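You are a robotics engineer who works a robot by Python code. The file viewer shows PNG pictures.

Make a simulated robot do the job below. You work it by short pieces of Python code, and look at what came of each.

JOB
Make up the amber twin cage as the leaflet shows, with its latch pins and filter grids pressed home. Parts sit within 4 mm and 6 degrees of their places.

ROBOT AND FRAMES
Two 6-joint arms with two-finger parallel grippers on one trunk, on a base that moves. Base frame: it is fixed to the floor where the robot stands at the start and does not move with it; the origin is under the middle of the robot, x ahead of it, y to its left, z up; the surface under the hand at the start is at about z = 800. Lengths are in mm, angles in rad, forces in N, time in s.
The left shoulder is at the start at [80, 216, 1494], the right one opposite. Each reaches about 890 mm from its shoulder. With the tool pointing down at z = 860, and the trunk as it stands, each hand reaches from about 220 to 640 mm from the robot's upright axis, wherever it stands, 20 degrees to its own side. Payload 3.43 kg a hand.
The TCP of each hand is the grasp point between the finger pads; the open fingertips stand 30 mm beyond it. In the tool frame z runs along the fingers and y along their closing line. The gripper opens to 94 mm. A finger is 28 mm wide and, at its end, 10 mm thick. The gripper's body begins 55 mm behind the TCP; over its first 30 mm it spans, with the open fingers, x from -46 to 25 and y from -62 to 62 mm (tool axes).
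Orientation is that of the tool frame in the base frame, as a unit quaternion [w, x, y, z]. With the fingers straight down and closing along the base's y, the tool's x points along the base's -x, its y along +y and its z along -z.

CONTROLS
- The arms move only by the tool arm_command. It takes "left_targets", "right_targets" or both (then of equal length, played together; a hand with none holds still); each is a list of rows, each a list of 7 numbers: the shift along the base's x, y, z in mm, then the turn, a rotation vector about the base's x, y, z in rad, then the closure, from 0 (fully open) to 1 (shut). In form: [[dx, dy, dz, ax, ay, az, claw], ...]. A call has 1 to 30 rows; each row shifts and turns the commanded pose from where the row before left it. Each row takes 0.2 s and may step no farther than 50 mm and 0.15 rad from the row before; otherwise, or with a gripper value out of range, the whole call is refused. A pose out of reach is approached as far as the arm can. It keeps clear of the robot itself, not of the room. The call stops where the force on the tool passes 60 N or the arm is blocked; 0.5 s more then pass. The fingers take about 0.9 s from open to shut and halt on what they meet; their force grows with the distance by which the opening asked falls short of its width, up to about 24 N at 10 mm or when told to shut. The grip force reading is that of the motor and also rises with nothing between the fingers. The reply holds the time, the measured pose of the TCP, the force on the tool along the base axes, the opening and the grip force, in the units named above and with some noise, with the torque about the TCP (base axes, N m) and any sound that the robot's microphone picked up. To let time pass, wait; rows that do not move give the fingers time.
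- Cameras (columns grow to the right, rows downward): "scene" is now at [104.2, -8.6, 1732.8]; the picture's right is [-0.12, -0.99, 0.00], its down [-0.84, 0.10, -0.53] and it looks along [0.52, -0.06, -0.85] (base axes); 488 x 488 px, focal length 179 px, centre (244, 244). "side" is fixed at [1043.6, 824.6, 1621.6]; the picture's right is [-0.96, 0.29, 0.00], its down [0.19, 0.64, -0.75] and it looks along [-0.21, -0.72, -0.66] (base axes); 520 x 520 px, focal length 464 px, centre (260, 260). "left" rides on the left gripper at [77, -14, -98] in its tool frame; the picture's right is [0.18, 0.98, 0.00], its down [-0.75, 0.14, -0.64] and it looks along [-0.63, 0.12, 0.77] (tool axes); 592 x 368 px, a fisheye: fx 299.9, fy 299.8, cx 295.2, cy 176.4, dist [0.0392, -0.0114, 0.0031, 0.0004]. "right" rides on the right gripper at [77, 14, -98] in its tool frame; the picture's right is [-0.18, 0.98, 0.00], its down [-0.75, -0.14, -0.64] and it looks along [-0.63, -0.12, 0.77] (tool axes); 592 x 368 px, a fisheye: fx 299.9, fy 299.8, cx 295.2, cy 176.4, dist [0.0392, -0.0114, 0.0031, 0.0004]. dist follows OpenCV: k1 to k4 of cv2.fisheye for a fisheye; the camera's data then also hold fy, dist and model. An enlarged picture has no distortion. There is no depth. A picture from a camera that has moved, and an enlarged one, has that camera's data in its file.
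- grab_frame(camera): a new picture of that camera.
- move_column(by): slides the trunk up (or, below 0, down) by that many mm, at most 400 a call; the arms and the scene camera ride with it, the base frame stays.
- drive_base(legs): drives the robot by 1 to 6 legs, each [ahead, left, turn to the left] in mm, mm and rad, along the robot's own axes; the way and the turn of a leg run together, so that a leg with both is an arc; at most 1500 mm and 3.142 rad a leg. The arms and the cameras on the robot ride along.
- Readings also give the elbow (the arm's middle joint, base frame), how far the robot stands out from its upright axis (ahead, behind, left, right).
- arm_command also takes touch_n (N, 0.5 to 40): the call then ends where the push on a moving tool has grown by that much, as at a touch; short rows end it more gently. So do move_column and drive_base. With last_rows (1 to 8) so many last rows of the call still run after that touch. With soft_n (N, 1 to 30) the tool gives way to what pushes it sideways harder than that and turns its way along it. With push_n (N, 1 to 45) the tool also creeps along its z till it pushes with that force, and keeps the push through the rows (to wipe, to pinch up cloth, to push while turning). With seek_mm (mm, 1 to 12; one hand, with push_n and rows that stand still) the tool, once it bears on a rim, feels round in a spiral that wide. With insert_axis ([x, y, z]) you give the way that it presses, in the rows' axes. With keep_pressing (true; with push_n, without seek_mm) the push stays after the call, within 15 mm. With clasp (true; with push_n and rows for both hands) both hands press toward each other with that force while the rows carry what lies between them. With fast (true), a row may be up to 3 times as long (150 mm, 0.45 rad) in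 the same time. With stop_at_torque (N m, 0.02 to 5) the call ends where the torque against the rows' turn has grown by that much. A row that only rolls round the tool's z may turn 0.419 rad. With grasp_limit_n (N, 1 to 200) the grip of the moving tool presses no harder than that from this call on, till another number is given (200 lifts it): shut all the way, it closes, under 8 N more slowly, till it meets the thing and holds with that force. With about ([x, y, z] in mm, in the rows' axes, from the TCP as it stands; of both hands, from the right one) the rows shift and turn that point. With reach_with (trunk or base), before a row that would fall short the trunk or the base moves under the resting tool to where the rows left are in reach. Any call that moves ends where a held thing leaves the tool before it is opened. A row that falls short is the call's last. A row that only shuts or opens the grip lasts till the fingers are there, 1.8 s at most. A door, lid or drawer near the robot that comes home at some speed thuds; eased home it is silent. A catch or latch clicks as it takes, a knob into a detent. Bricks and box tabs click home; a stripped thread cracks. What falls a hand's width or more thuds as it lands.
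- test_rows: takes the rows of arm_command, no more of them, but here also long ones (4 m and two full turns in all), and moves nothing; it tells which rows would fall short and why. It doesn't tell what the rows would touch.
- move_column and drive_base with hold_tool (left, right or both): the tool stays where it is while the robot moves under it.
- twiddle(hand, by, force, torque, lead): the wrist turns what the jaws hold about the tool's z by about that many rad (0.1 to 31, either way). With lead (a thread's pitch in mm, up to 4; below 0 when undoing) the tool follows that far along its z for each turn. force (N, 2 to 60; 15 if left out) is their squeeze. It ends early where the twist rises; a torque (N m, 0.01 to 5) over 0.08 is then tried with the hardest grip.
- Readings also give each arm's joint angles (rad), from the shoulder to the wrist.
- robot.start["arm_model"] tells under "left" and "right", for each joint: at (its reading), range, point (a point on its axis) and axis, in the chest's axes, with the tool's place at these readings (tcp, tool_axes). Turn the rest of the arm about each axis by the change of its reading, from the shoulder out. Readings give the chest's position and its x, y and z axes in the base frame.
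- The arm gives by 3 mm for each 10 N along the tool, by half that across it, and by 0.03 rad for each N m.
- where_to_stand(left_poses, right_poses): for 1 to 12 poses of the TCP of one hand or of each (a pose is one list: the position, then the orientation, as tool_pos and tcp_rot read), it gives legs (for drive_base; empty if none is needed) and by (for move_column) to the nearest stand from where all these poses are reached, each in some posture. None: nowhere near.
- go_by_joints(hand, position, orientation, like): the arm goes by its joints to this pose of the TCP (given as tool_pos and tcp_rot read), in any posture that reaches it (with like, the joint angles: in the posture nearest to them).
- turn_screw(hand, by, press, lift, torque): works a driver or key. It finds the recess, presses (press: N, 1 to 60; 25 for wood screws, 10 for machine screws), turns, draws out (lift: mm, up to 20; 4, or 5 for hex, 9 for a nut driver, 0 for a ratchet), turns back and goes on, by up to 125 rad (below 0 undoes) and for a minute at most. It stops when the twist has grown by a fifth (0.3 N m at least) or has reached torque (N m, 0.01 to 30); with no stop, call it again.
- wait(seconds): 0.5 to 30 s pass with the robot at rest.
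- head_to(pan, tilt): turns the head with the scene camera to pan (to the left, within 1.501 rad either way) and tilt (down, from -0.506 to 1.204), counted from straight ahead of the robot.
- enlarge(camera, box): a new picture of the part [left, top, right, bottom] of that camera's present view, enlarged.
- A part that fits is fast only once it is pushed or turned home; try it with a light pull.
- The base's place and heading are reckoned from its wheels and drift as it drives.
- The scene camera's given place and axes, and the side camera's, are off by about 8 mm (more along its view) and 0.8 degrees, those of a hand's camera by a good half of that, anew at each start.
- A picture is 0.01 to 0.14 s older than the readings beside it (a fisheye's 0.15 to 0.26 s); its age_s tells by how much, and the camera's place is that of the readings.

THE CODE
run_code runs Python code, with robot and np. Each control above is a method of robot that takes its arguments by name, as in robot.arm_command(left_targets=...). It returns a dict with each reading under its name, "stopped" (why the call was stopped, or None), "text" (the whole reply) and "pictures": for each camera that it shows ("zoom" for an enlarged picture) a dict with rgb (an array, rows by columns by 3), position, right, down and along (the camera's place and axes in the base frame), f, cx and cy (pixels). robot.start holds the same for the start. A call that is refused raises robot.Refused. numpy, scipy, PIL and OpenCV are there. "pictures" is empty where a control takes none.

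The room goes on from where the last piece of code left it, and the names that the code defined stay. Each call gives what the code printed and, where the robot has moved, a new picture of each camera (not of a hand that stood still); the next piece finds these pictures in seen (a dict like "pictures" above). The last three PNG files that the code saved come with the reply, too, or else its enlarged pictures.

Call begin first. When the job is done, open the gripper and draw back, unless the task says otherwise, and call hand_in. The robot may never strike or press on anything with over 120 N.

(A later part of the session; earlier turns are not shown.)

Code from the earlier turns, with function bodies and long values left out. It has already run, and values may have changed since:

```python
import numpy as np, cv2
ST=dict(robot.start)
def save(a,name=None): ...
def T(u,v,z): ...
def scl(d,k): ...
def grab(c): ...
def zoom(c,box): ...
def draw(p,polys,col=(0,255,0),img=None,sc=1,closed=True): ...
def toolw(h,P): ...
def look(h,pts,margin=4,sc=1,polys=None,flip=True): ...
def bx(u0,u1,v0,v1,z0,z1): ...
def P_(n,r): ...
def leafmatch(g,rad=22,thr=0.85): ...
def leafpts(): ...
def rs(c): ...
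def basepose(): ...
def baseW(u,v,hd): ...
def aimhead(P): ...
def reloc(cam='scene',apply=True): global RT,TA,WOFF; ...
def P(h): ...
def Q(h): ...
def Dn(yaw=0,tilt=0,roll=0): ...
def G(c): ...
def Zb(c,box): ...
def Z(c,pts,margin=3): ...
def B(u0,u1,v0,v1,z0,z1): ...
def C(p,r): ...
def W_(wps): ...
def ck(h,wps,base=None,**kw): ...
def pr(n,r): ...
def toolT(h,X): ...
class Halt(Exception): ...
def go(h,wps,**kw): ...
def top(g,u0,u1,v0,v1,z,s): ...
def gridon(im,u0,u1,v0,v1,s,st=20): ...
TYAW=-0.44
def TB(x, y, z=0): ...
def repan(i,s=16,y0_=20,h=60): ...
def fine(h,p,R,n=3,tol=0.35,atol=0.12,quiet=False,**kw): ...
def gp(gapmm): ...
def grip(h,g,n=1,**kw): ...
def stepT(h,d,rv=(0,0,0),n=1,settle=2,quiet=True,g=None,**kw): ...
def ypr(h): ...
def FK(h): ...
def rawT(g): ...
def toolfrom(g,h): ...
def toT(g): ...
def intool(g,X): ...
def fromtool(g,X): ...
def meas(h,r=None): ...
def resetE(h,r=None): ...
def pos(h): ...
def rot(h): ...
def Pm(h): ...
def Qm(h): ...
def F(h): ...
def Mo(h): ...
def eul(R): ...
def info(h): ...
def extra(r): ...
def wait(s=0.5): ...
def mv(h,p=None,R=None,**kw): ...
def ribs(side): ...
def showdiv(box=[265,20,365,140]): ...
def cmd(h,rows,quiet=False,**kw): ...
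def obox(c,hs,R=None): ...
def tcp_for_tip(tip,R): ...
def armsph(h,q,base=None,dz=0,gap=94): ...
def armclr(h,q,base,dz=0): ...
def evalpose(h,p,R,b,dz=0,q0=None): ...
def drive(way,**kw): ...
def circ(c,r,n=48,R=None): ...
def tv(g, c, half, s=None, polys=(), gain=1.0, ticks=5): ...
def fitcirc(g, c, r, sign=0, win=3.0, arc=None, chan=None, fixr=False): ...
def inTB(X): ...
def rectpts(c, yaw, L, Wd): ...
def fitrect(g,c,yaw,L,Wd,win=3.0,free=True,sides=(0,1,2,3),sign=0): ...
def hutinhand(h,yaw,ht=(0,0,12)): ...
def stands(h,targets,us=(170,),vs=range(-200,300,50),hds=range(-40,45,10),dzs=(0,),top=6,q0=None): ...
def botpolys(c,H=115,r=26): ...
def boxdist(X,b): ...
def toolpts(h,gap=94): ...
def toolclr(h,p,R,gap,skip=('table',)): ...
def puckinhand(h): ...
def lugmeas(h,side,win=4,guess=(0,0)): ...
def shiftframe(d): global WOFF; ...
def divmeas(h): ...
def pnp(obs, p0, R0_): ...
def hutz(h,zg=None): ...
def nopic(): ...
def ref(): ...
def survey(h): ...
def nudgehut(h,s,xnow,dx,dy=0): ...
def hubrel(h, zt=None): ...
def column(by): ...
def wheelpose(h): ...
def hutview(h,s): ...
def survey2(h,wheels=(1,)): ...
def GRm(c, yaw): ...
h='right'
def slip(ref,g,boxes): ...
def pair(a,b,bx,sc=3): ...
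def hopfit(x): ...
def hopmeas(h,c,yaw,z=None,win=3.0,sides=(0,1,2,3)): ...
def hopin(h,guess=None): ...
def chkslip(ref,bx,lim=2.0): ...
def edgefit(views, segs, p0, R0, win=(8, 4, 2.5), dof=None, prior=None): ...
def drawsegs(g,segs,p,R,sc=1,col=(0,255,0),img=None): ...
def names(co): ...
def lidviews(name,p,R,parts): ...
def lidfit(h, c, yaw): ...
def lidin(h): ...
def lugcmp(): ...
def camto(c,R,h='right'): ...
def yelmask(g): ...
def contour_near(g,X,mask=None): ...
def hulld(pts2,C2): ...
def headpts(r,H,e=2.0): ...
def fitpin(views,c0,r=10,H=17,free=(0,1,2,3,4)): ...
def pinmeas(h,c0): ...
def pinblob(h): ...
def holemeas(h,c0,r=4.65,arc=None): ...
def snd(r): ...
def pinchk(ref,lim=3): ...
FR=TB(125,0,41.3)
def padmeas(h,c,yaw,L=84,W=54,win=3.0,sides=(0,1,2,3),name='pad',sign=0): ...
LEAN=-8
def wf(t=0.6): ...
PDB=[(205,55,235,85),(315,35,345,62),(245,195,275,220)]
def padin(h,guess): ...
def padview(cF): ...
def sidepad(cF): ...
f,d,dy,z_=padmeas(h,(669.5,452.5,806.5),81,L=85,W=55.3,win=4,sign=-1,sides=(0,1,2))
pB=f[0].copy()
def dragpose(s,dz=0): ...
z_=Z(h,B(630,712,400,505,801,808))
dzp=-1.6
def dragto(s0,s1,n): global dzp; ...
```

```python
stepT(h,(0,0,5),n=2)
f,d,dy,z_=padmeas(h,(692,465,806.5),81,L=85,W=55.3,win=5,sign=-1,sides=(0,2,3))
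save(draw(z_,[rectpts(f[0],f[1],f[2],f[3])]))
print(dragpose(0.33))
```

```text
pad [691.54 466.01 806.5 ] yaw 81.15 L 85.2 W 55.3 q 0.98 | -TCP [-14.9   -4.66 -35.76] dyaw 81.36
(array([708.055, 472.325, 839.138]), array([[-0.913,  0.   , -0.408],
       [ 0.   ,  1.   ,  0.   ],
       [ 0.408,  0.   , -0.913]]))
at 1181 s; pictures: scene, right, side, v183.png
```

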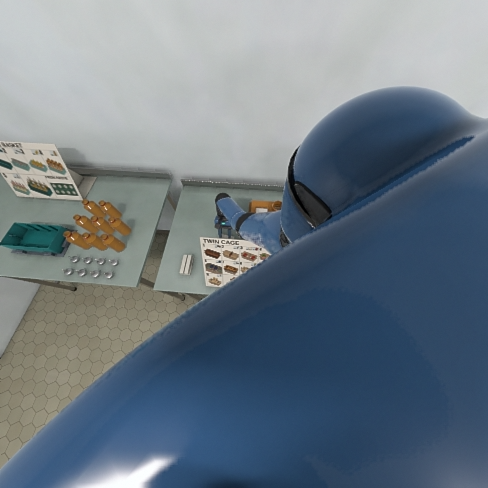

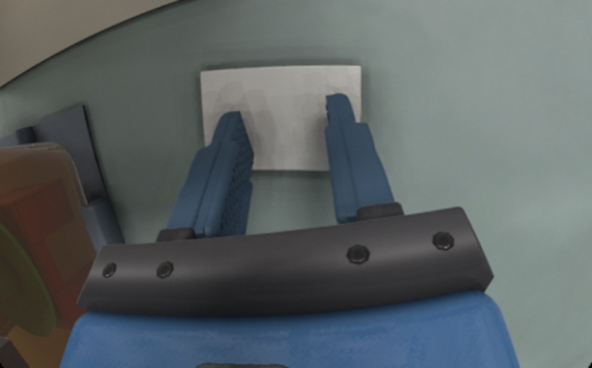

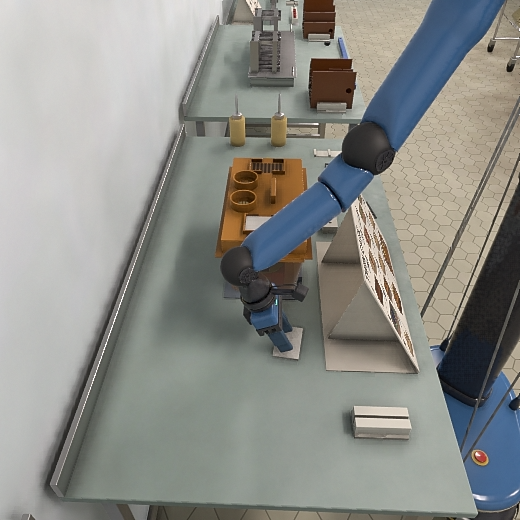

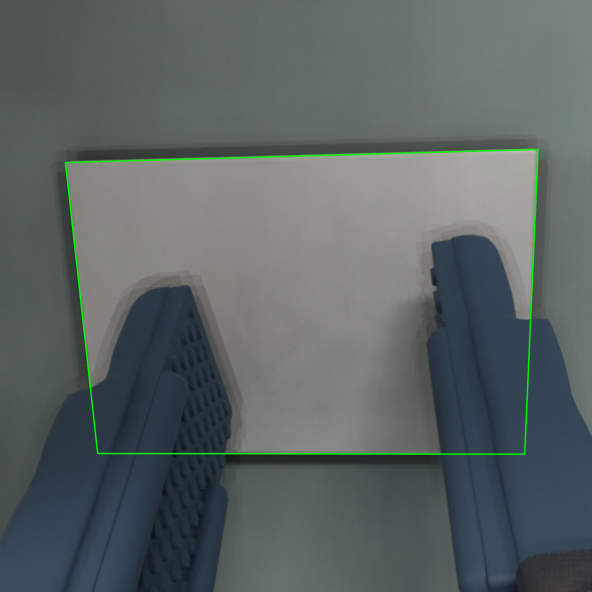

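```python
p_,R_=dragpose(0.25,4);mv(h,p_,R_,step=5,astep=0.03,quiet=True)
dzp=-1.6;p_,R_=dragpose(0.25,dzp);mv(h,p_,R_,step=1.5,quiet=False)
def dragto(s0,s1,n):
    global dzp
    for s in np.linspace(s0,s1,n+1)[1:]:
        p_,R_=dragpose(s,dzp);mv(h,p_,R_,step=3,astep=0.02,quiet=True)
        f_=F(h);print('%.2f'%s,Pm(h).round(1),f_.round(1),'dz %.1f'%dzp)
        if f_[2]<3: dzp-=0.7
        if f_[2]>8: dzp+=0.6
        if np.linalg.norm(f_)>16: raise Halt('force')
dragto(0.25,1.05,10)
stepT(h,(0,0,30),n=4,quiet=False)
f,d,dy,z_=padmeas(h,(765,510,806.5),81,L=85,W=55.3,win=6,sign=-1,sides=(0,1,2,3))
save(draw(z_,[rectpts(f[0],f[1],f[2],f[3])]))
```

```text
right cmd [701.7 467.9 837.5] meas [701.2 468.  839.5] ypr [ 0.2 26.1 -0.1] F [ 0.4 -1.7  5.3] M [0.   0.   0.03] gap 39.8 gf 0.1 t 1183.1
0.33 [706.7 471.2 838.8] [-2.5 -0.9  5.6] dz -1.6
0.41 [712.5 477.  838.2] [-2.1 -1.3  5.1] dz -1.6
0.49 [719.3 481.1 838.6] [-1.1 -0.1  5.9] dz -1.6
0.57 [726.9 486.4 838.7] [-0.9  0.   3.6] dz -1.6
0.65 [732.8 489.7 838.5] [-1.5 -1.   5.2] dz -1.6
0.73 [739.8 496.7 838. ] [-1.2  0.4  3.1] dz -1.6
0.81 [746.8 499.7 838.2] [-0.5  0.2  4.2] dz -1.6
0.89 [752.9 504.  838.3] [0.5 1.4 3.5] dz -1.6
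0.97 [760.1 509.4 837.7] [-2.  -1.4  6.8] dz -1.6
1.05 [766.  514.  836.7] [-0.8 -1.2  3.3] dz -1.6
right cmd [765.  512.3 866.5] meas [763.4 513.4 866.5] ypr [0.1 6.8 0.1] F [-0.3  0.4 -0.9] M [-0.02 -0.01 -0.03] gap 40.2 gf 0.1 t 1195.6
pad [759.19 507.16 806.5 ] yaw 81.36 L 86.0 W 56.1 q 0.95 | -TCP [ -4.25  -6.04 -60.45] dyaw 81.23
at 1196 s; pictures: scene, right, side, v184.png
```

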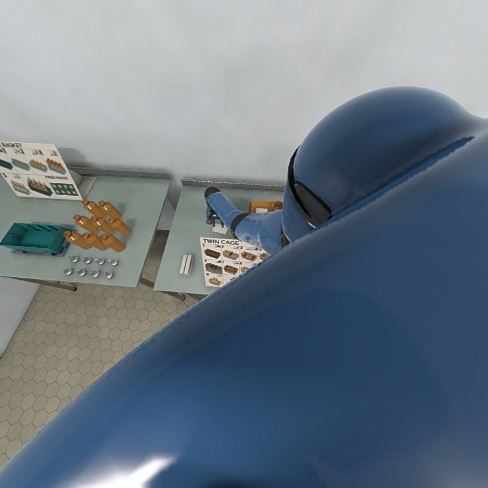

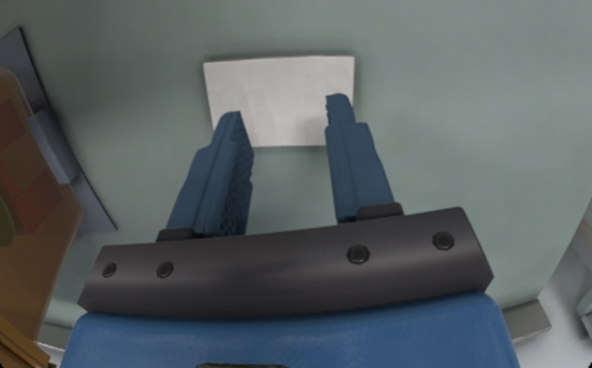

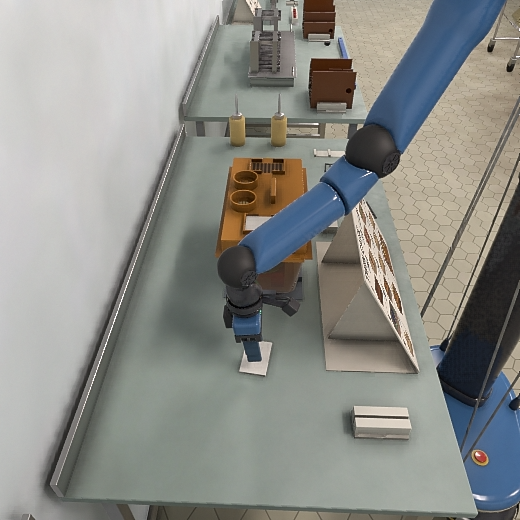

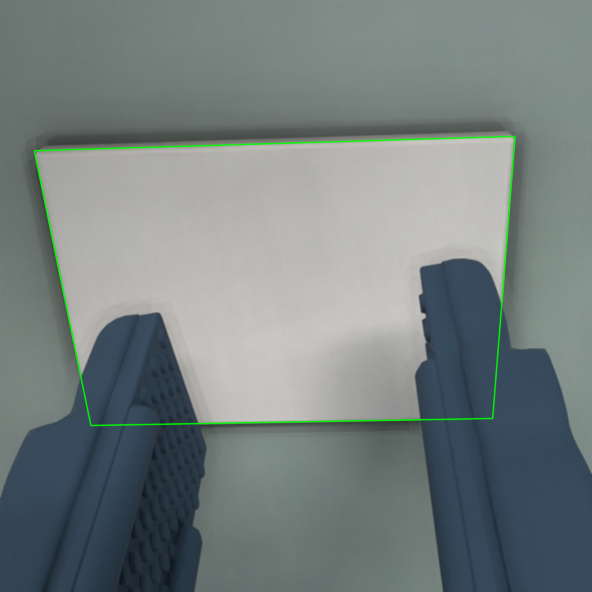

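```python
print(P(h), eul(Q(h)) if False else '')
print(LEAN)
```

```text
[765.049 512.283 866.52 ] 
-8
at 1196 s; pictures: none, as the robot has not moved
```

```python
pB=np.array([759.2,507.2,807.0])
print(basepose(), eul(Q(h)))
g=G(h);s=G('side')
save(np.hstack([cv2.resize(g['rgb'],None,fx=1.4,fy=1.4)[:515],s['rgb'][:515]]))
for yaw in (-98.6,81.4):
    for dz in (0,-18,-40):
        R=Dn(yaw,LEAN)
        print(yaw,dz,evalpose(h,[759,507,831.7],R,basepose(),dz,None) if False else '')
        try:
            print(ck(h,[([759,507,900],Dn(0,-6.8)),([759,507,900],R),([759,507,831.7],R)],dz=dz,gap=64))
        except Exception as e: print('err',e)
```

```text
(np.float64(159.28015148870017), np.float64(300.91250254810467), np.float64(50.71221547944616)) [0.025 6.799 0.019]
-98.6 0 
[759. 507. 900.] err 0.0 mar 0.49 [ 0.27  0.42  0.    1.01  0.07 -1.52  0.61] clr (33, 'leaf', 'fore')
[759. 507. 900.] err 0.0 mar 0.49 [ 0.29  0.28  0.    1.21  0.1  -1.4   2.31] clr (8, 'leaf', 'fore')
[759. 507. 832.] err 0.0 mar 0.71 [ 0.29  0.37  0.    0.86  0.11 -1.13  2.28] clr (-1, 'table', 'finger')
False
-98.6 -18 
[759. 507. 900.] err 0.0 mar 0.42 [ 0.27  0.4   0.    1.09  0.07 -1.59  0.61] clr (20, 'leaf', 'fore')
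[759. 507. 900.] err 0.0 mar 0.42 [ 0.29  0.27  0.    1.28  0.1  -1.46  2.32] clr (-5, 'leaf', 'fore')
[759. 507. 832.] err 0.0 mar 0.67 [ 0.29  0.33  0.    0.97  0.11 -1.21  2.29] clr (-17, 'leaf', 'fore')
False
-98.6 -40 
[759. 507. 900.] err 0.0 mar 0.34 [ 0.27  0.39  0.    1.18  0.07 -1.66  0.62] clr (2, 'leaf', 'fore')
[759. 507. 900.] err 0.0 mar 0.35 [ 0.29  0.27  0.    1.36  0.1  -1.53  2.32] clr (-20, 'leaf', 'fore')
[759. 507. 832.] err 0.0 mar 0.59 [ 0.29  0.31  0.    1.08  0.11 -1.3   2.3 ] clr (-35, 'leaf', 'fore')
False
81.4 0 
[759. 507. 900.] err 0.0 mar 0.49 [ 0.27  0.42  0.    1.01  0.07 -1.52  0.61] clr (33, 'leaf', 'fore')
[759. 507. 900.] err 0.0 mar 0.47 [ 0.2   0.42  0.    1.   -0.09 -1.52 -0.73] clr (29, 'leaf', 'fore')
[759. 507. 832.] err 0.0 mar 0.45 [ 0.2   0.58  0.    0.48 -0.1  -1.17 -0.69] clr (-1, 'table', 'finger')
False
81.4 -18 
[759. 507. 900.] err 0.0 mar 0.42 [ 0.27  0.4   0.    1.09  0.07 -1.59  0.61] clr (20, 'leaf', 'fore')
[759. 507. 900.] err 0.0 mar 0.40 [ 0.2   0.41  0.    1.08 -0.09 -1.59 -0.73] clr (15, 'leaf', 'fore')
[759. 507. 832.] err 0.0 mar 0.55 [ 0.2   0.51  0.    0.68 -0.1  -1.3  -0.7 ] clr (-1, 'table', 'finger')
False
81.4 -40 
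[759. 507. 900.] err 0.0 mar 0.34 [ 0.27  0.39  0.    1.18  0.07 -1.66  0.62] clr (2, 'leaf', 'fore')
[759. 507. 900.] err 0.0 mar 0.32 [ 0.2   0.39  0.    1.17 -0.09 -1.67 -0.74] clr (-1, 'leaf', 'fore')
[759. 507. 832.] err 0.0 mar 0.46 [ 0.2   0.46  0.    0.84 -0.09 -1.41 -0.71] clr (-6, 'leaf', 'fore')
False
at 1196 s; pictures: v185.png
```

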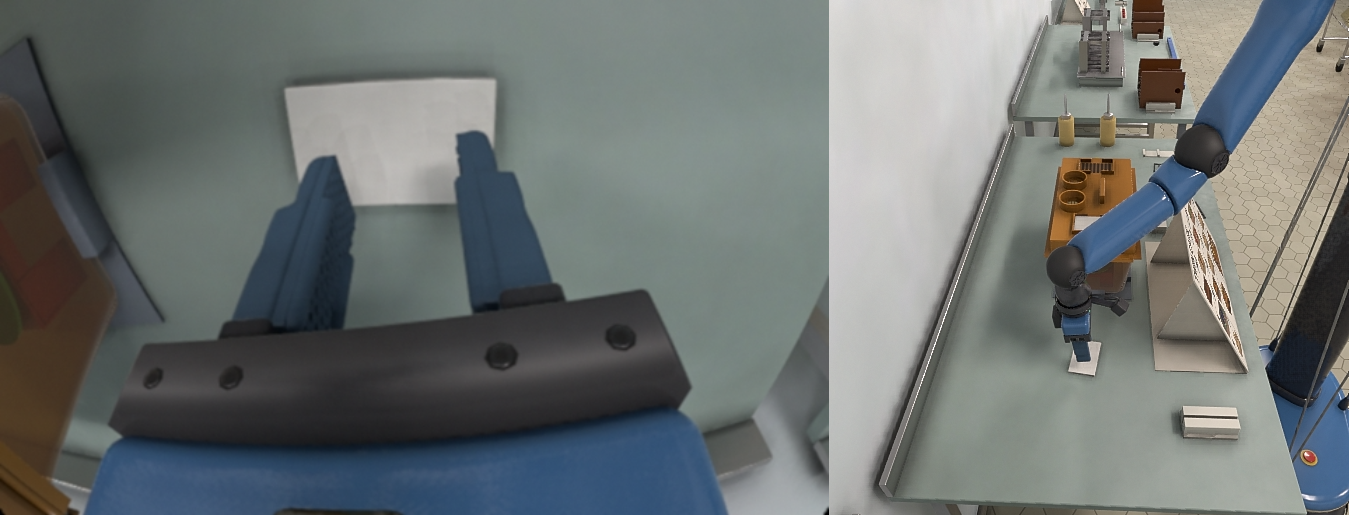

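```python
R=Dn(81.4,LEAN)
print(ck(h,[([759,507,900],Dn(0,-6.8)),([759,507,900],R),([759,507,860],R),([759,507,831.7],R)],gap=64,skip=('table',)))
grip(h,gp(64),1)
go(h,[([762,510,900],Dn(0,-6.8)),([759.2,507.2,900],R),([759.2,507.2,862],R)],gap=64,mind=12,skip=('table',))
wait(0.5)
f,d,dy,z_=padmeas(h,pB,81.4,L=85,W=55.3,win=3,sign=-1)
save(np.hstack([tv(z_,pB,60,s=6),cv2.resize(G(h)['rgb'],None,fx=720/368,fy=720/368)[:720]]))
```

```text
[759. 507. 900.] err 0.0 mar 0.49 [ 0.27  0.42  0.    1.01  0.07 -1.52  0.61] clr (33, 'leaf', 'fore')
[759. 507. 900.] err 0.0 mar 0.47 [ 0.2   0.42  0.    1.   -0.09 -1.52 -0.73] clr (29, 'leaf', 'fore')
[759. 507. 860.] err 0.0 mar 0.56 [ 0.2   0.48  0.    0.76 -0.1  -1.35 -0.71] clr (27, 'leaf', 'fore')
[759. 507. 832.] err 0.0 mar 0.45 [ 0.2   0.58  0.    0.48 -0.1  -1.17 -0.69] clr (41, 'leaf', 'fore')
True
right cmd [765.  512.3 866.5] meas [765.9 512.9 866.7] ypr [0.  6.7 0.1] F [-0.7 -0.8  0. ] M [ 0.01 -0.01  0.01] gap 64.2 gf 0.1 t 1196.4
[762. 510. 900.] err 0.0 mar 0.49 [ 0.27  0.43  0.    0.98  0.07 -1.51  0.61] clr (36, 'leaf', 'fore')
[759. 507. 900.] err 0.0 mar 0.47 [ 0.2   0.42  0.    1.   -0.09 -1.52 -0.73] clr (29, 'leaf', 'fore')
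[759. 507. 862.] err 0.0 mar 0.56 [ 0.2   0.48  0.    0.78 -0.1  -1.36 -0.71] clr (27, 'leaf', 'fore')
right cmd [759.6 507.5 861.3] meas [760.7 508.5 859.4] ypr [81.4  8.3 -0.1] F [ 0.4  0.5 -0.6] M [-0.01  0.01 -0.01] gap 64.2 gf 0.1 t 1199.5
pad [761.36 508.51 807.  ] yaw 81.34 L 84.9 W 55.3 q 1.00 | -TCP [  0.72  -0.13 -53.06] dyaw -0.01
at 1200 s; pictures: scene, right, side, v186.png
```

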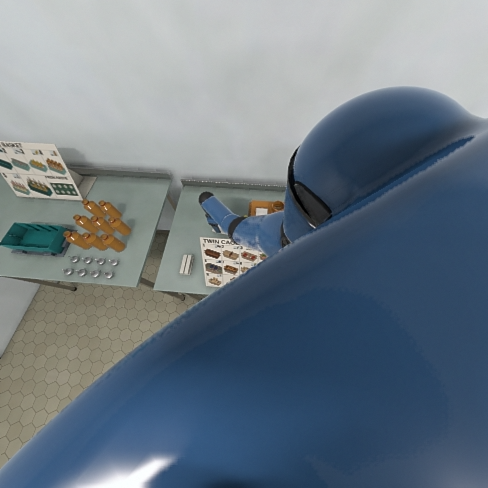

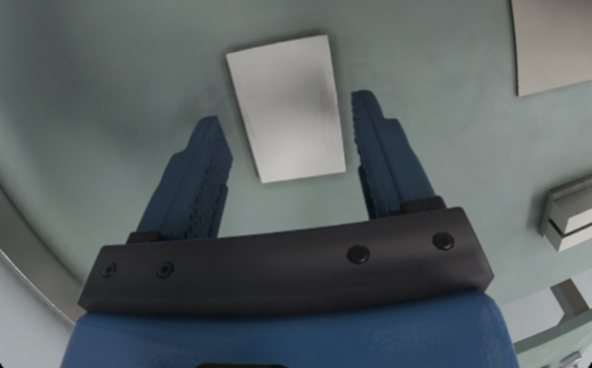

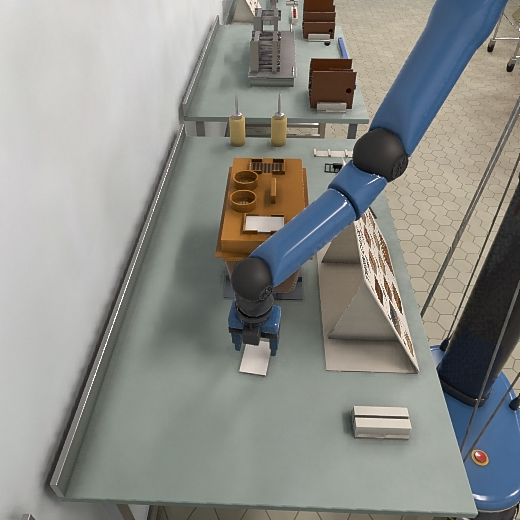

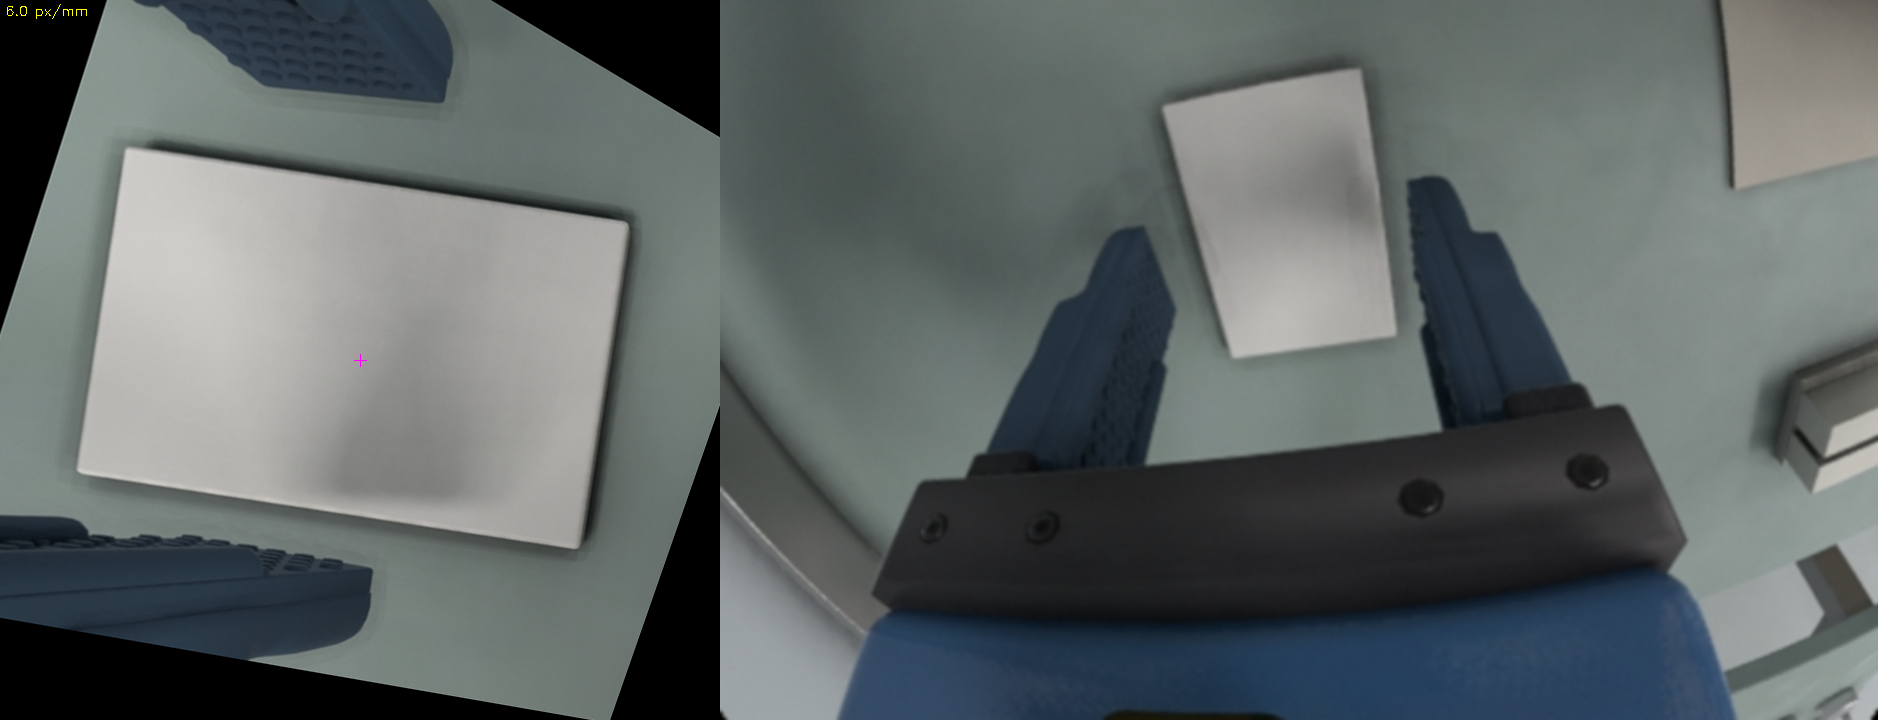

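```python
stepT(h,[0.5,-1.3,-20],n=2)
wait(0.5)
f,d,dy,z_=padmeas(h,f[0],81.4,L=85,W=55.3,win=2.5,sign=-1)
print(Pm(h),P(h),F(h))
save(np.hstack([tv(z_,pB,60,s=6)]))
```

```text
pad [759.53 507.88 807.  ] yaw 81.35 L 84.8 W 55.2 q 1.00 | -TCP [ -0.7    0.36 -33.5 ] dyaw 0.02
[760.219 507.079 840.779] [760.104 506.442 841.202] [-0.191 -0.06  -0.6  ]
at 1202 s; pictures: scene, right, side, v187.png
```

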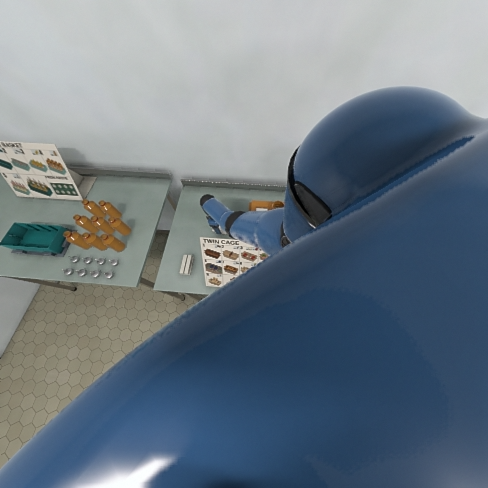

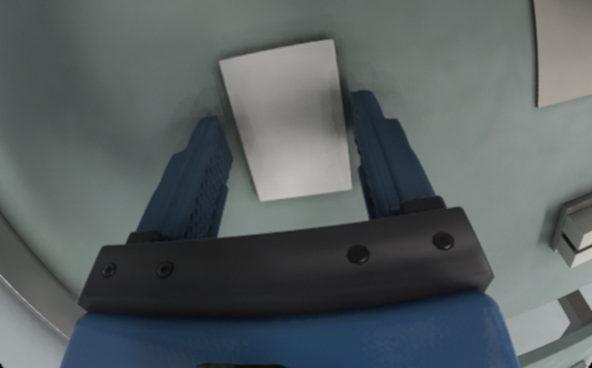

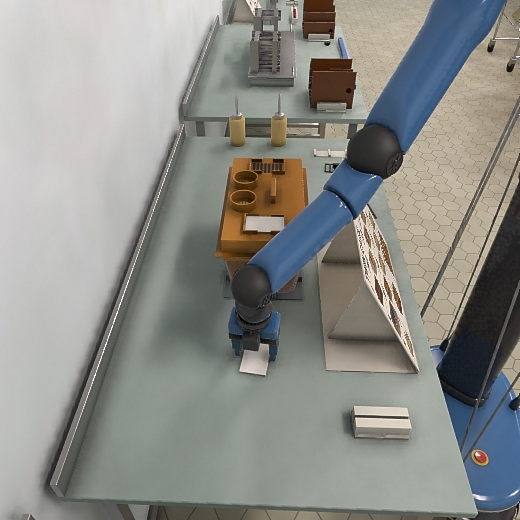

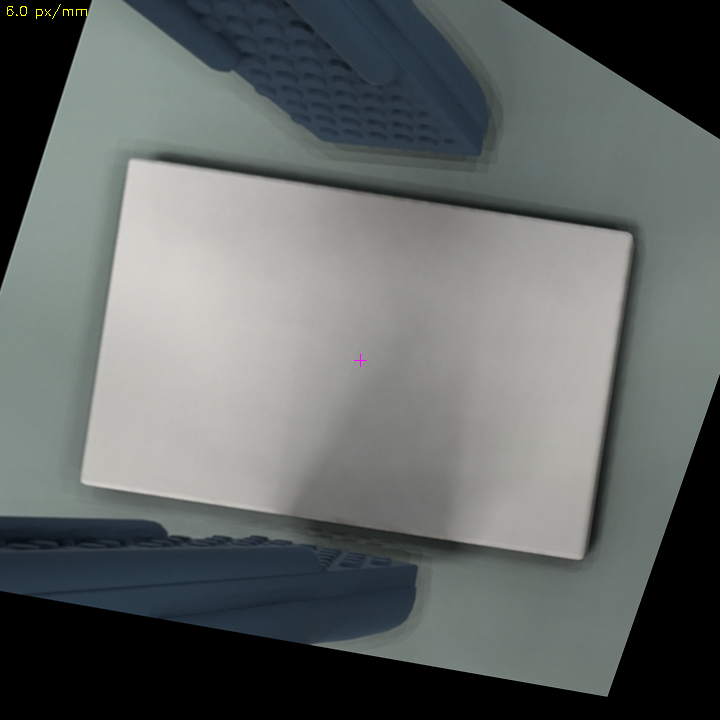

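```python
stepT(h,[-0.6,-0.6,-5],n=1)
r=stepT(h,[0,0,-7],n=14,settle=0,touch_n=2.5,quiet=False)
print(wf(0.5),Pm(h),P(h))
f,d,dy,z_=padmeas(h,f[0],81.4,L=85,W=55.3,win=2.5,sign=-1)
save(np.hstack([tv(z_,pB,60,s=6)]))
```

```text
STOPPED: touch row 14/14
right cmd [759.3 506.1 831.6] meas [758.8 506.8 831.6] ypr [81.4  8.2 -0.1] F [ 0.3 -0.2  0.4] M [0.   0.03 0.  ] gap 64.2 gf 0.3 t 1205.5
[-0.753  0.391  0.8  ] [758.827 506.762 831.587] [759.331 506.103 831.587]
pad [759.27 507.76 807.  ] yaw 81.35 L 85.1 W 55.3 q 1.00 | -TCP [  0.4    1.35 -24.39] dyaw -0.01
at 1206 s; pictures: scene, right, side, v188.png
```

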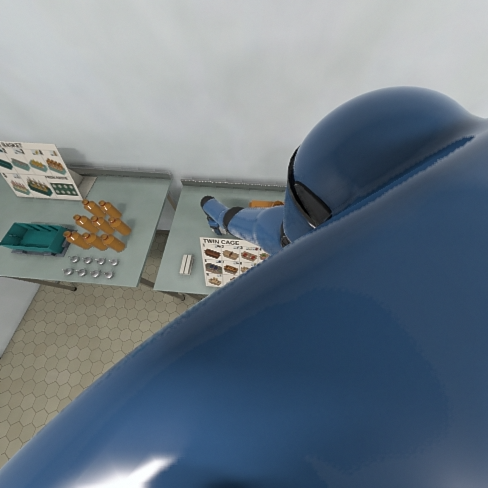

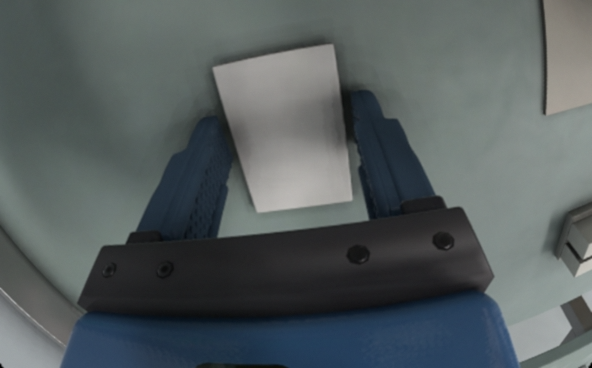

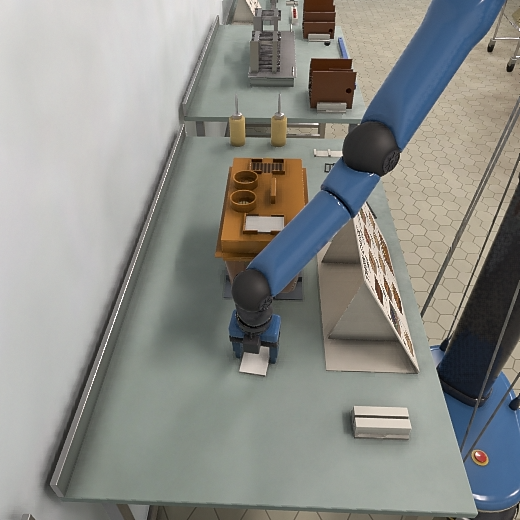

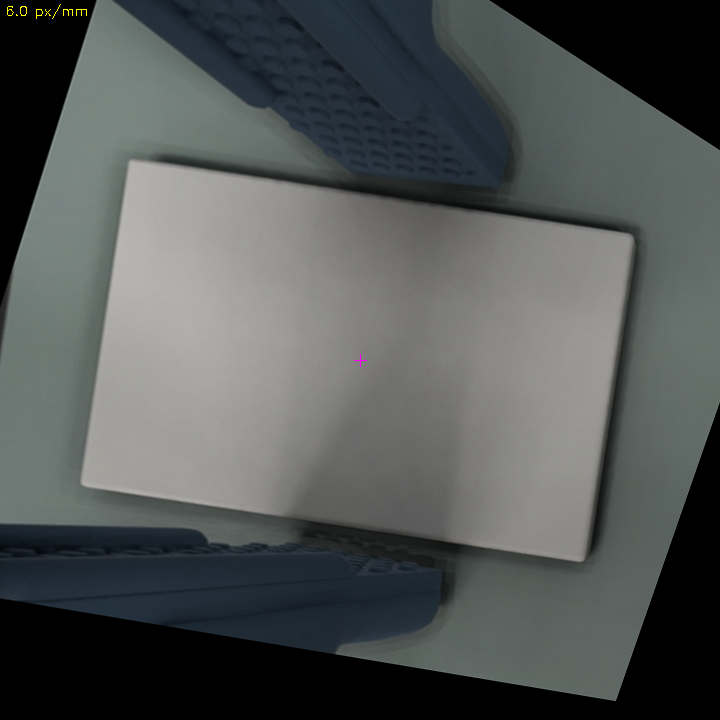

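```python
stepT(h,[0,0,0.8],n=1)
print(wf(0.5))
grip(h,gp(58),1);grip(h,gp(52),2);grip(h,1.0,2)
wait(0.6);print(F(h),Pm(h))
padref=G(h)
stepT(h,[0,0,12],n=4);chkslip(padref,PDB,lim=3)
f,d,dy,z_=padin(h,np.array([0.3,1.3,-25.3]))
save(np.hstack([padref['rgb'],G(h)['rgb']]))
```

```text
[ 0.251 -0.13  -0.1  ]
right cmd [759.3 506.1 832.4] meas [758.4 505.8 832.6] ypr [81.3  8.2 -0.2] F [ 0.4  1.1 -0.1] M [ 0.03 -0.    0.  ] gap 57.9 gf 0.0 t 1207.8
right cmd [759.3 506.1 832.4] meas [758.5 505.9 832.7] ypr [81.3  8.2 -0.3] F [-0.5  0.2  0.3] M [ 0.03 -0.02  0.  ] gap 55.3 gf 8.0 t 1208.6
right cmd [759.3 506.1 832.4] meas [758.6 506.  832.7] ypr [81.3  8.2 -0.3] F [-0.9  0.   1.4] M [-0.03 -0.01 -0.04] gap 55.1 gf 23.3 t 1209.4
[-0.156  0.161  0.8  ] [758.566 506.005 832.676]
z 844 [(-0.25, -0.5, 0.99), (0.0, -0.5, 0.99), (0.0, 0.0, 0.98)]
pad [760.93 506.19 818.25] yaw 81.34 L 86.1 W 55.4 q 0.98 | -TCP [  0.5    1.88 -25.3 ] dyaw -0.04
at 1211 s; pictures: scene, right, side, v189.png
```

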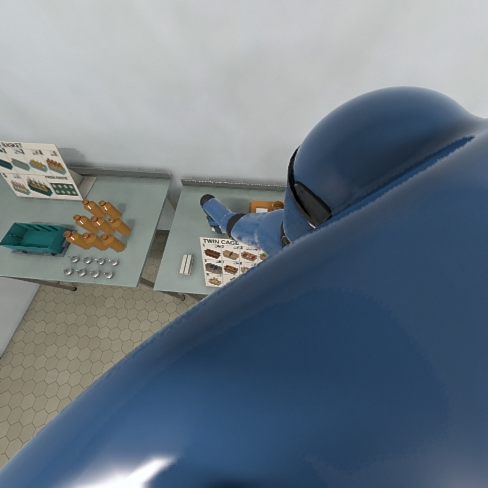

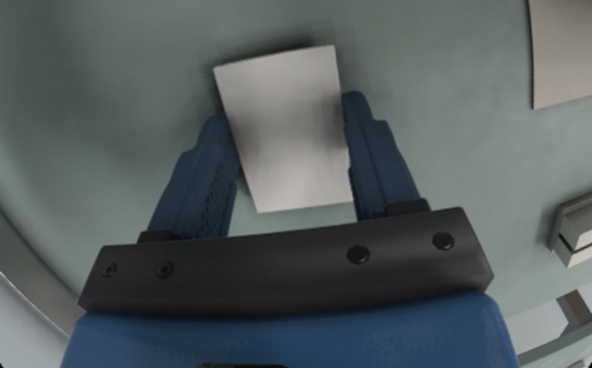

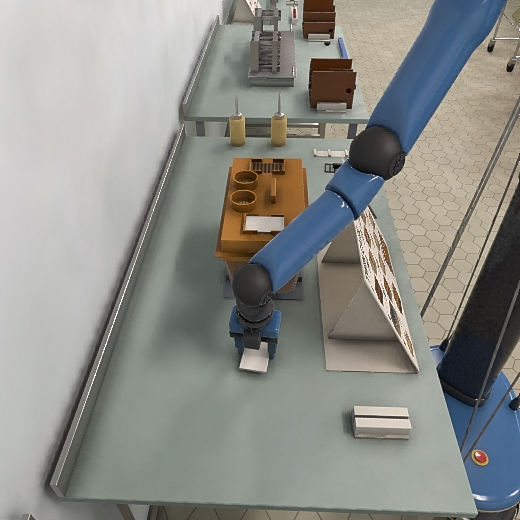

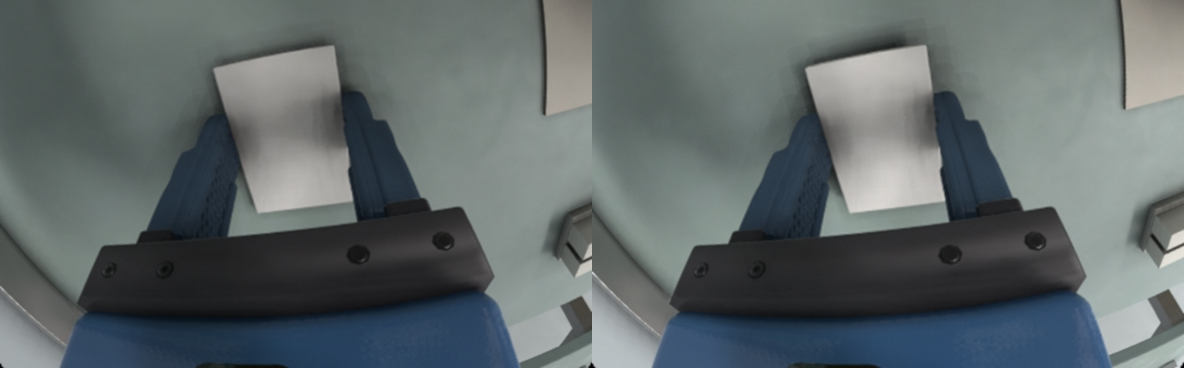

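```python
for dz in (20,30):
    stepT(h,[0,0,dz],n=4);chkslip(padref,PDB,lim=3)
Rl=Dn(TYAW,LEAN)
print(ck(h,[([770,515,900],Dn(81.4,LEAN)),([790,520,900],Rl),([800,520,980],Rl),([810,520,1050],Rl)],gap=55))
print(FR)
for b in [(169,-233,54.6),(165,-233,50),(150,-233,50)]:
    print(b);ck(h,[([747.3,30.3,1050],Rl),([746,30.3,1019.4],Rl)],base=b,gap=55,skip=('frR','lid'))
```

```text
z 864 [(-0.5, -1.0, 0.99), (0.0, -1.0, 0.98), (0.0, 0.0, 0.96)]
z 893 [(-0.5, -1.25, 0.97), (0.25, -1.25, 0.97), (0.0, 0.0, 0.94)]
[770. 515. 900.] err 0.0 mar 0.51 [ 0.21  0.47  0.    0.92 -0.09 -1.5  -0.73] clr (39, 'leaf', 'fore')
[790. 520. 900.] err 0.0 mar 0.51 [ 0.29  0.57  0.    0.76  0.08 -1.44  0.59] clr (44, 'leaf', 'fore')
[800. 520. 980.] err 0.0 mar 0.28 [ 0.3   0.53  0.    1.08  0.08 -1.73  0.6 ] clr (72, 'leaf', 'fore')
[ 810.  520. 1050.] err 0.0 mar 0.09 [ 0.31  0.56  0.    1.25  0.08 -1.92  0.61] clr (87, 'leaf', 'fore')
True
[747.34   30.304 980.   ]
(169, -233, 54.6)
[ 747.   30. 1050.] err 0.0 mar 0.02 [ 0.25  0.44  0.    1.44  0.1  -1.99  0.74] clr (-6, 'lidfl', 'finger')
[ 746.   30. 1019.] err 0.0 mar 0.11 [ 0.25  0.43  0.    1.37  0.1  -1.9   0.73] clr (25, 'sockR', 'finger')
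(165, -233, 50)
[ 747.   30. 1050.] err 0.0 mar 0.05 [ 0.16  0.5   0.    1.35  0.1  -1.95  0.75] clr (-6, 'lidfl', 'finger')
[ 746.   30. 1019.] err 0.0 mar 0.14 [ 0.16  0.48  0.    1.28  0.1  -1.87  0.74] clr (25, 'sockR', 'finger')
(150, -233, 50)
[ 747.   30. 1050.] err 0.0 mar 0.08 [ 0.18  0.53  0.    1.29  0.1  -1.93  0.73] clr (-6, 'lidfl', 'finger')
[ 746.   30. 1019.] err 0.0 mar 0.16 [ 0.18  0.52  0.    1.22  0.09 -1.84  0.72] clr (25, 'sockR', 'finger')
at 1214 s; pictures: scene, right, side
```

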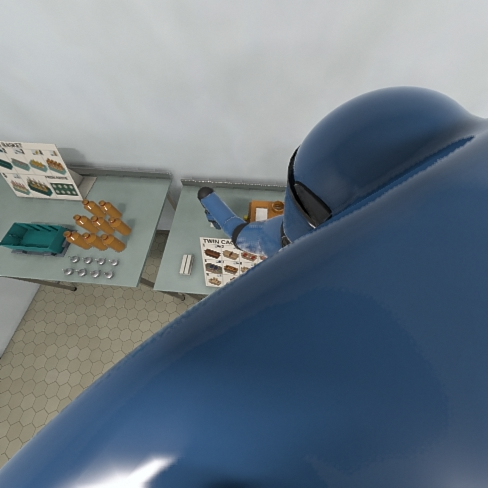

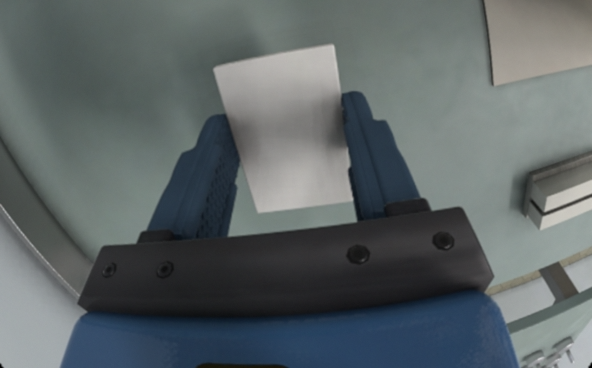

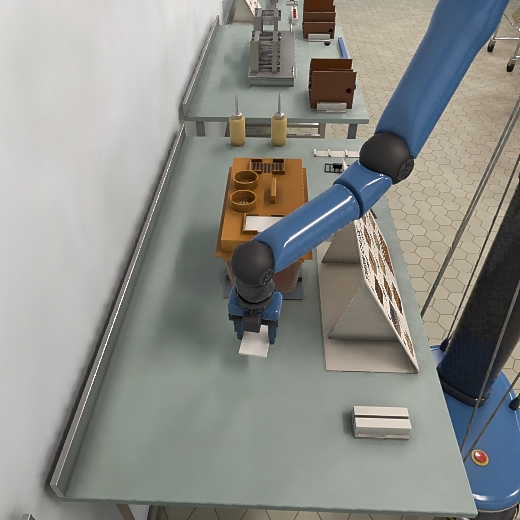

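```python
go(h,[([770,515,900],Dn(81.4,LEAN)),([790,520,900],Rl)],gap=55,step=15,astep=0.09,verbose=False)
g=G(h);print(slip(padref,g,PDB))
for z in (940,980,1020,1056):
    go(h,[([790+(z-900)*0.15,520,z],Rl)],gap=55,step=12,verbose=False,quiet=True)
    g=G(h);print(z,slip(padref,g,PDB),ST['right opening'] if 'right opening' in ST else '')
f,d,dy,z_=padin(h,np.array([1.8,-0.3,-25.3]))
save(np.hstack([padref['rgb'],g['rgb']]))
```

```text
right cmd [790.2 520.3 900. ] meas [790.7 521.3 900. ] ypr [-0.1  7.8  0.2] F [ 0.1 -0.9  0.3] M [0. 0. 0.] gap 55.1 gf 23.2 t 1218.4
[(-1.0, -1.5, 0.95), (-1.0, -2.0, 0.96), (-1.0, 0.0, 0.93)]
940 [(-1.0, -1.25, 0.95), (-1.0, -1.75, 0.96), (-1.25, 0.0, 0.93)] 
980 [(-1.0, -1.25, 0.95), (-1.0, -2.0, 0.95), (-1.25, 0.0, 0.92)] 
1020 [(-1.0, -1.5, 0.95), (-1.25, -2.0, 0.94), (-1.0, 0.0, 0.96)] 
1056 [(-1.0, -1.5, 0.96), (-1.25, -2.0, 0.95), (-1.25, -0.25, 0.89)] 
pad [ 815.35  519.48 1030.56] yaw -0.79 L 86.0 W 54.8 q 0.95 | -TCP [  1.94  -0.5  -25.3 ] dyaw -0.11
at 1224 s; pictures: scene, right, side, v190.png
```

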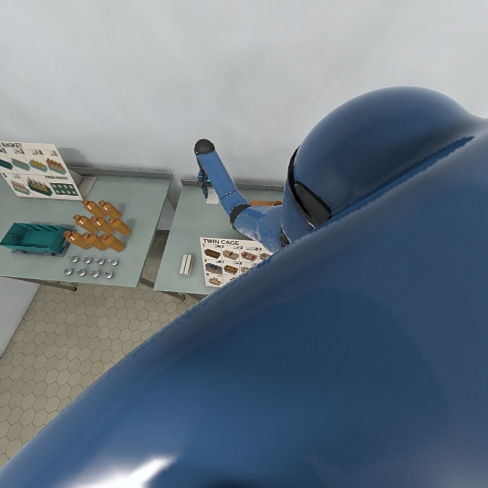

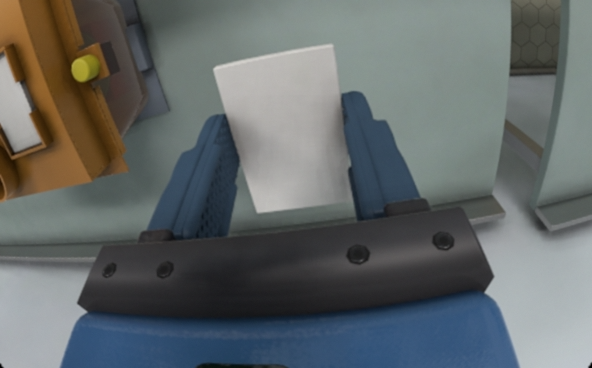

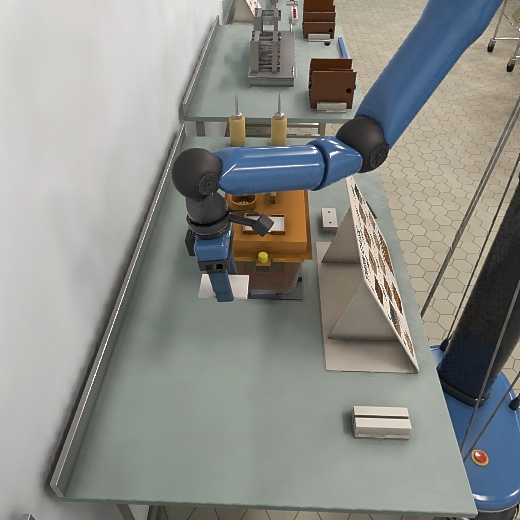

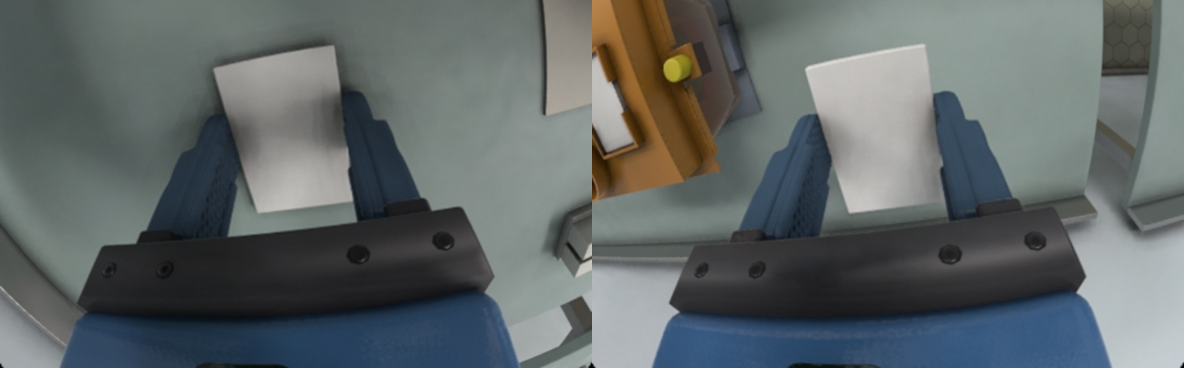

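```python
drive([(155,-222,50.7)],mind=18)
aimhead(T(490,330,930));reloc()
print(basepose(),P(h),eul(Q(h)))
g=G(h);print(slip(padref,g,PDB))
```

```text
legs [[-407.43, -327.8, -0.0]] clear (21, 'sockL', 'finger', 'right')
stopped: None base [ 157.7 -230.5   51. ]
reloc n 119 shift [ 4.6 -2.1] deg -0.19 res 0.05
base [ 154.9 -229.6   51.2]
(np.float64(154.9404714653563), np.float64(-229.62299650032918), np.float64(51.1879727535087)) [ 802.842   -3.067 1056.123] [-0.305  8.206 -0.363]
[(-1.0, -1.25, 0.95), (-0.5, -2.25, 0.88), (-1.25, -0.25, 0.9)]
at 1231 s; pictures: scene, right, left, side, 2964_zoom.png
```

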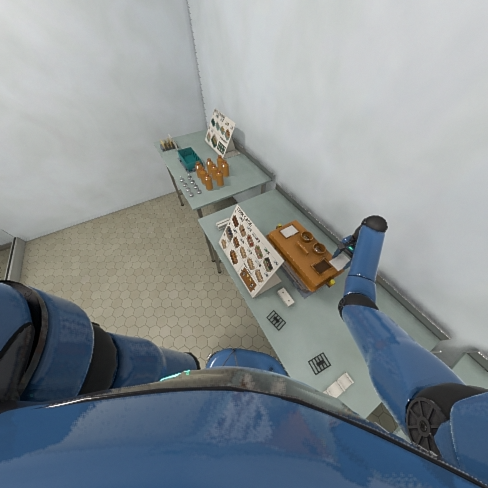

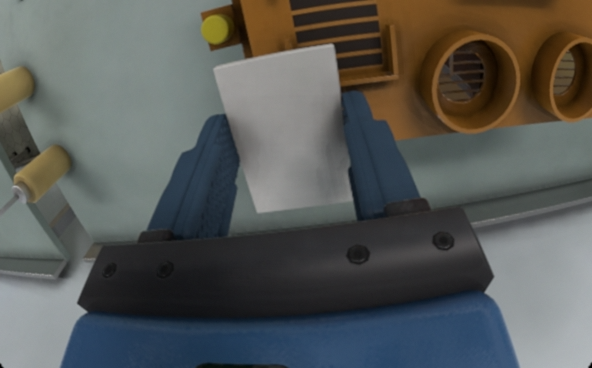

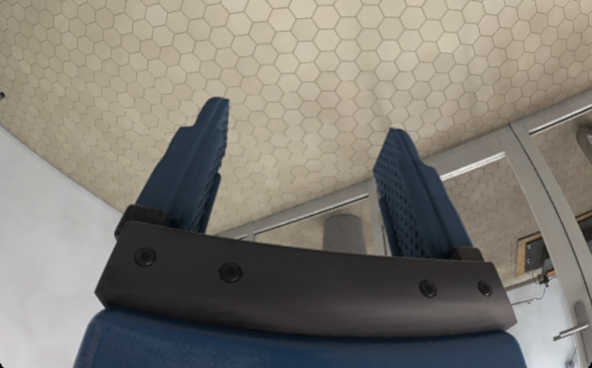

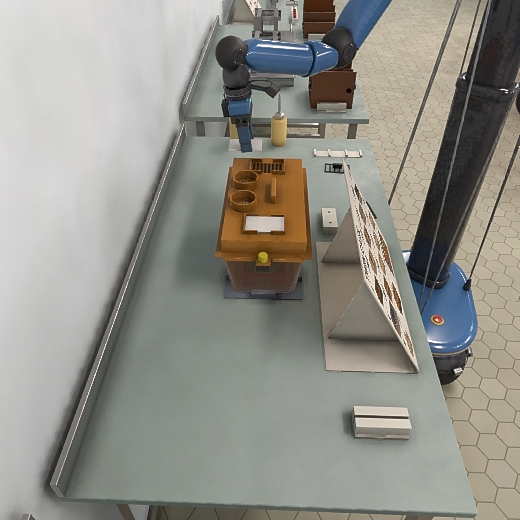

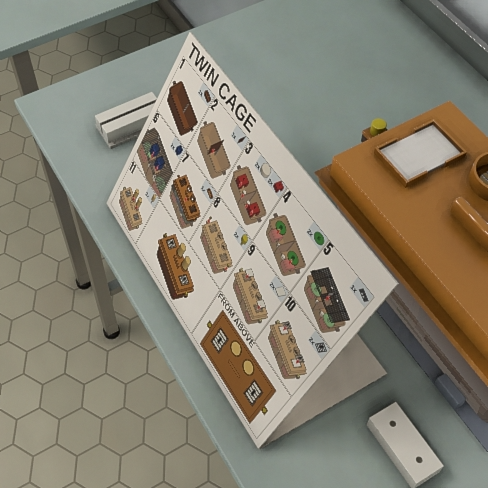

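```python
go(h,[([795,30,1050],Rl),([790,30,1038],Rl)],gap=55,step=10,mind=10,skip=('lid','lidfl','frR'))
wait(0.5)
cF=np.array([747.3,30.3,991.0])
im,z_=padview(cF);save(im)
import types
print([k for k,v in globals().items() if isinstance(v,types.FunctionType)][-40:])
```

```text
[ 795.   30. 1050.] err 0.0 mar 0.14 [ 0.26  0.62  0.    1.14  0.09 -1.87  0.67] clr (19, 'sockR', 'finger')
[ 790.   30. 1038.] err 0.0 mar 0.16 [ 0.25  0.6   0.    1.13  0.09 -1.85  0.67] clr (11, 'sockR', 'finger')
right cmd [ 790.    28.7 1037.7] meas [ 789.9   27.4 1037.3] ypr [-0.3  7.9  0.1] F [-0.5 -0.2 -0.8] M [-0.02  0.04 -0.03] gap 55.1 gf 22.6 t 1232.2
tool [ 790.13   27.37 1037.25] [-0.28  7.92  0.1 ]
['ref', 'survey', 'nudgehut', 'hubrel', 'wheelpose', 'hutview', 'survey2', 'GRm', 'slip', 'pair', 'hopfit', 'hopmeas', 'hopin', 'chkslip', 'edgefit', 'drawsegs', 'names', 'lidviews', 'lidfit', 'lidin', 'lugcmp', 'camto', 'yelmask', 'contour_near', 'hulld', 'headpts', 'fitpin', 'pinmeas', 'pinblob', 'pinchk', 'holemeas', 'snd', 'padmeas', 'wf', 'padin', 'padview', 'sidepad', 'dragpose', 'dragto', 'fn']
at 1233 s; pictures: scene, right, side, v191.png
```

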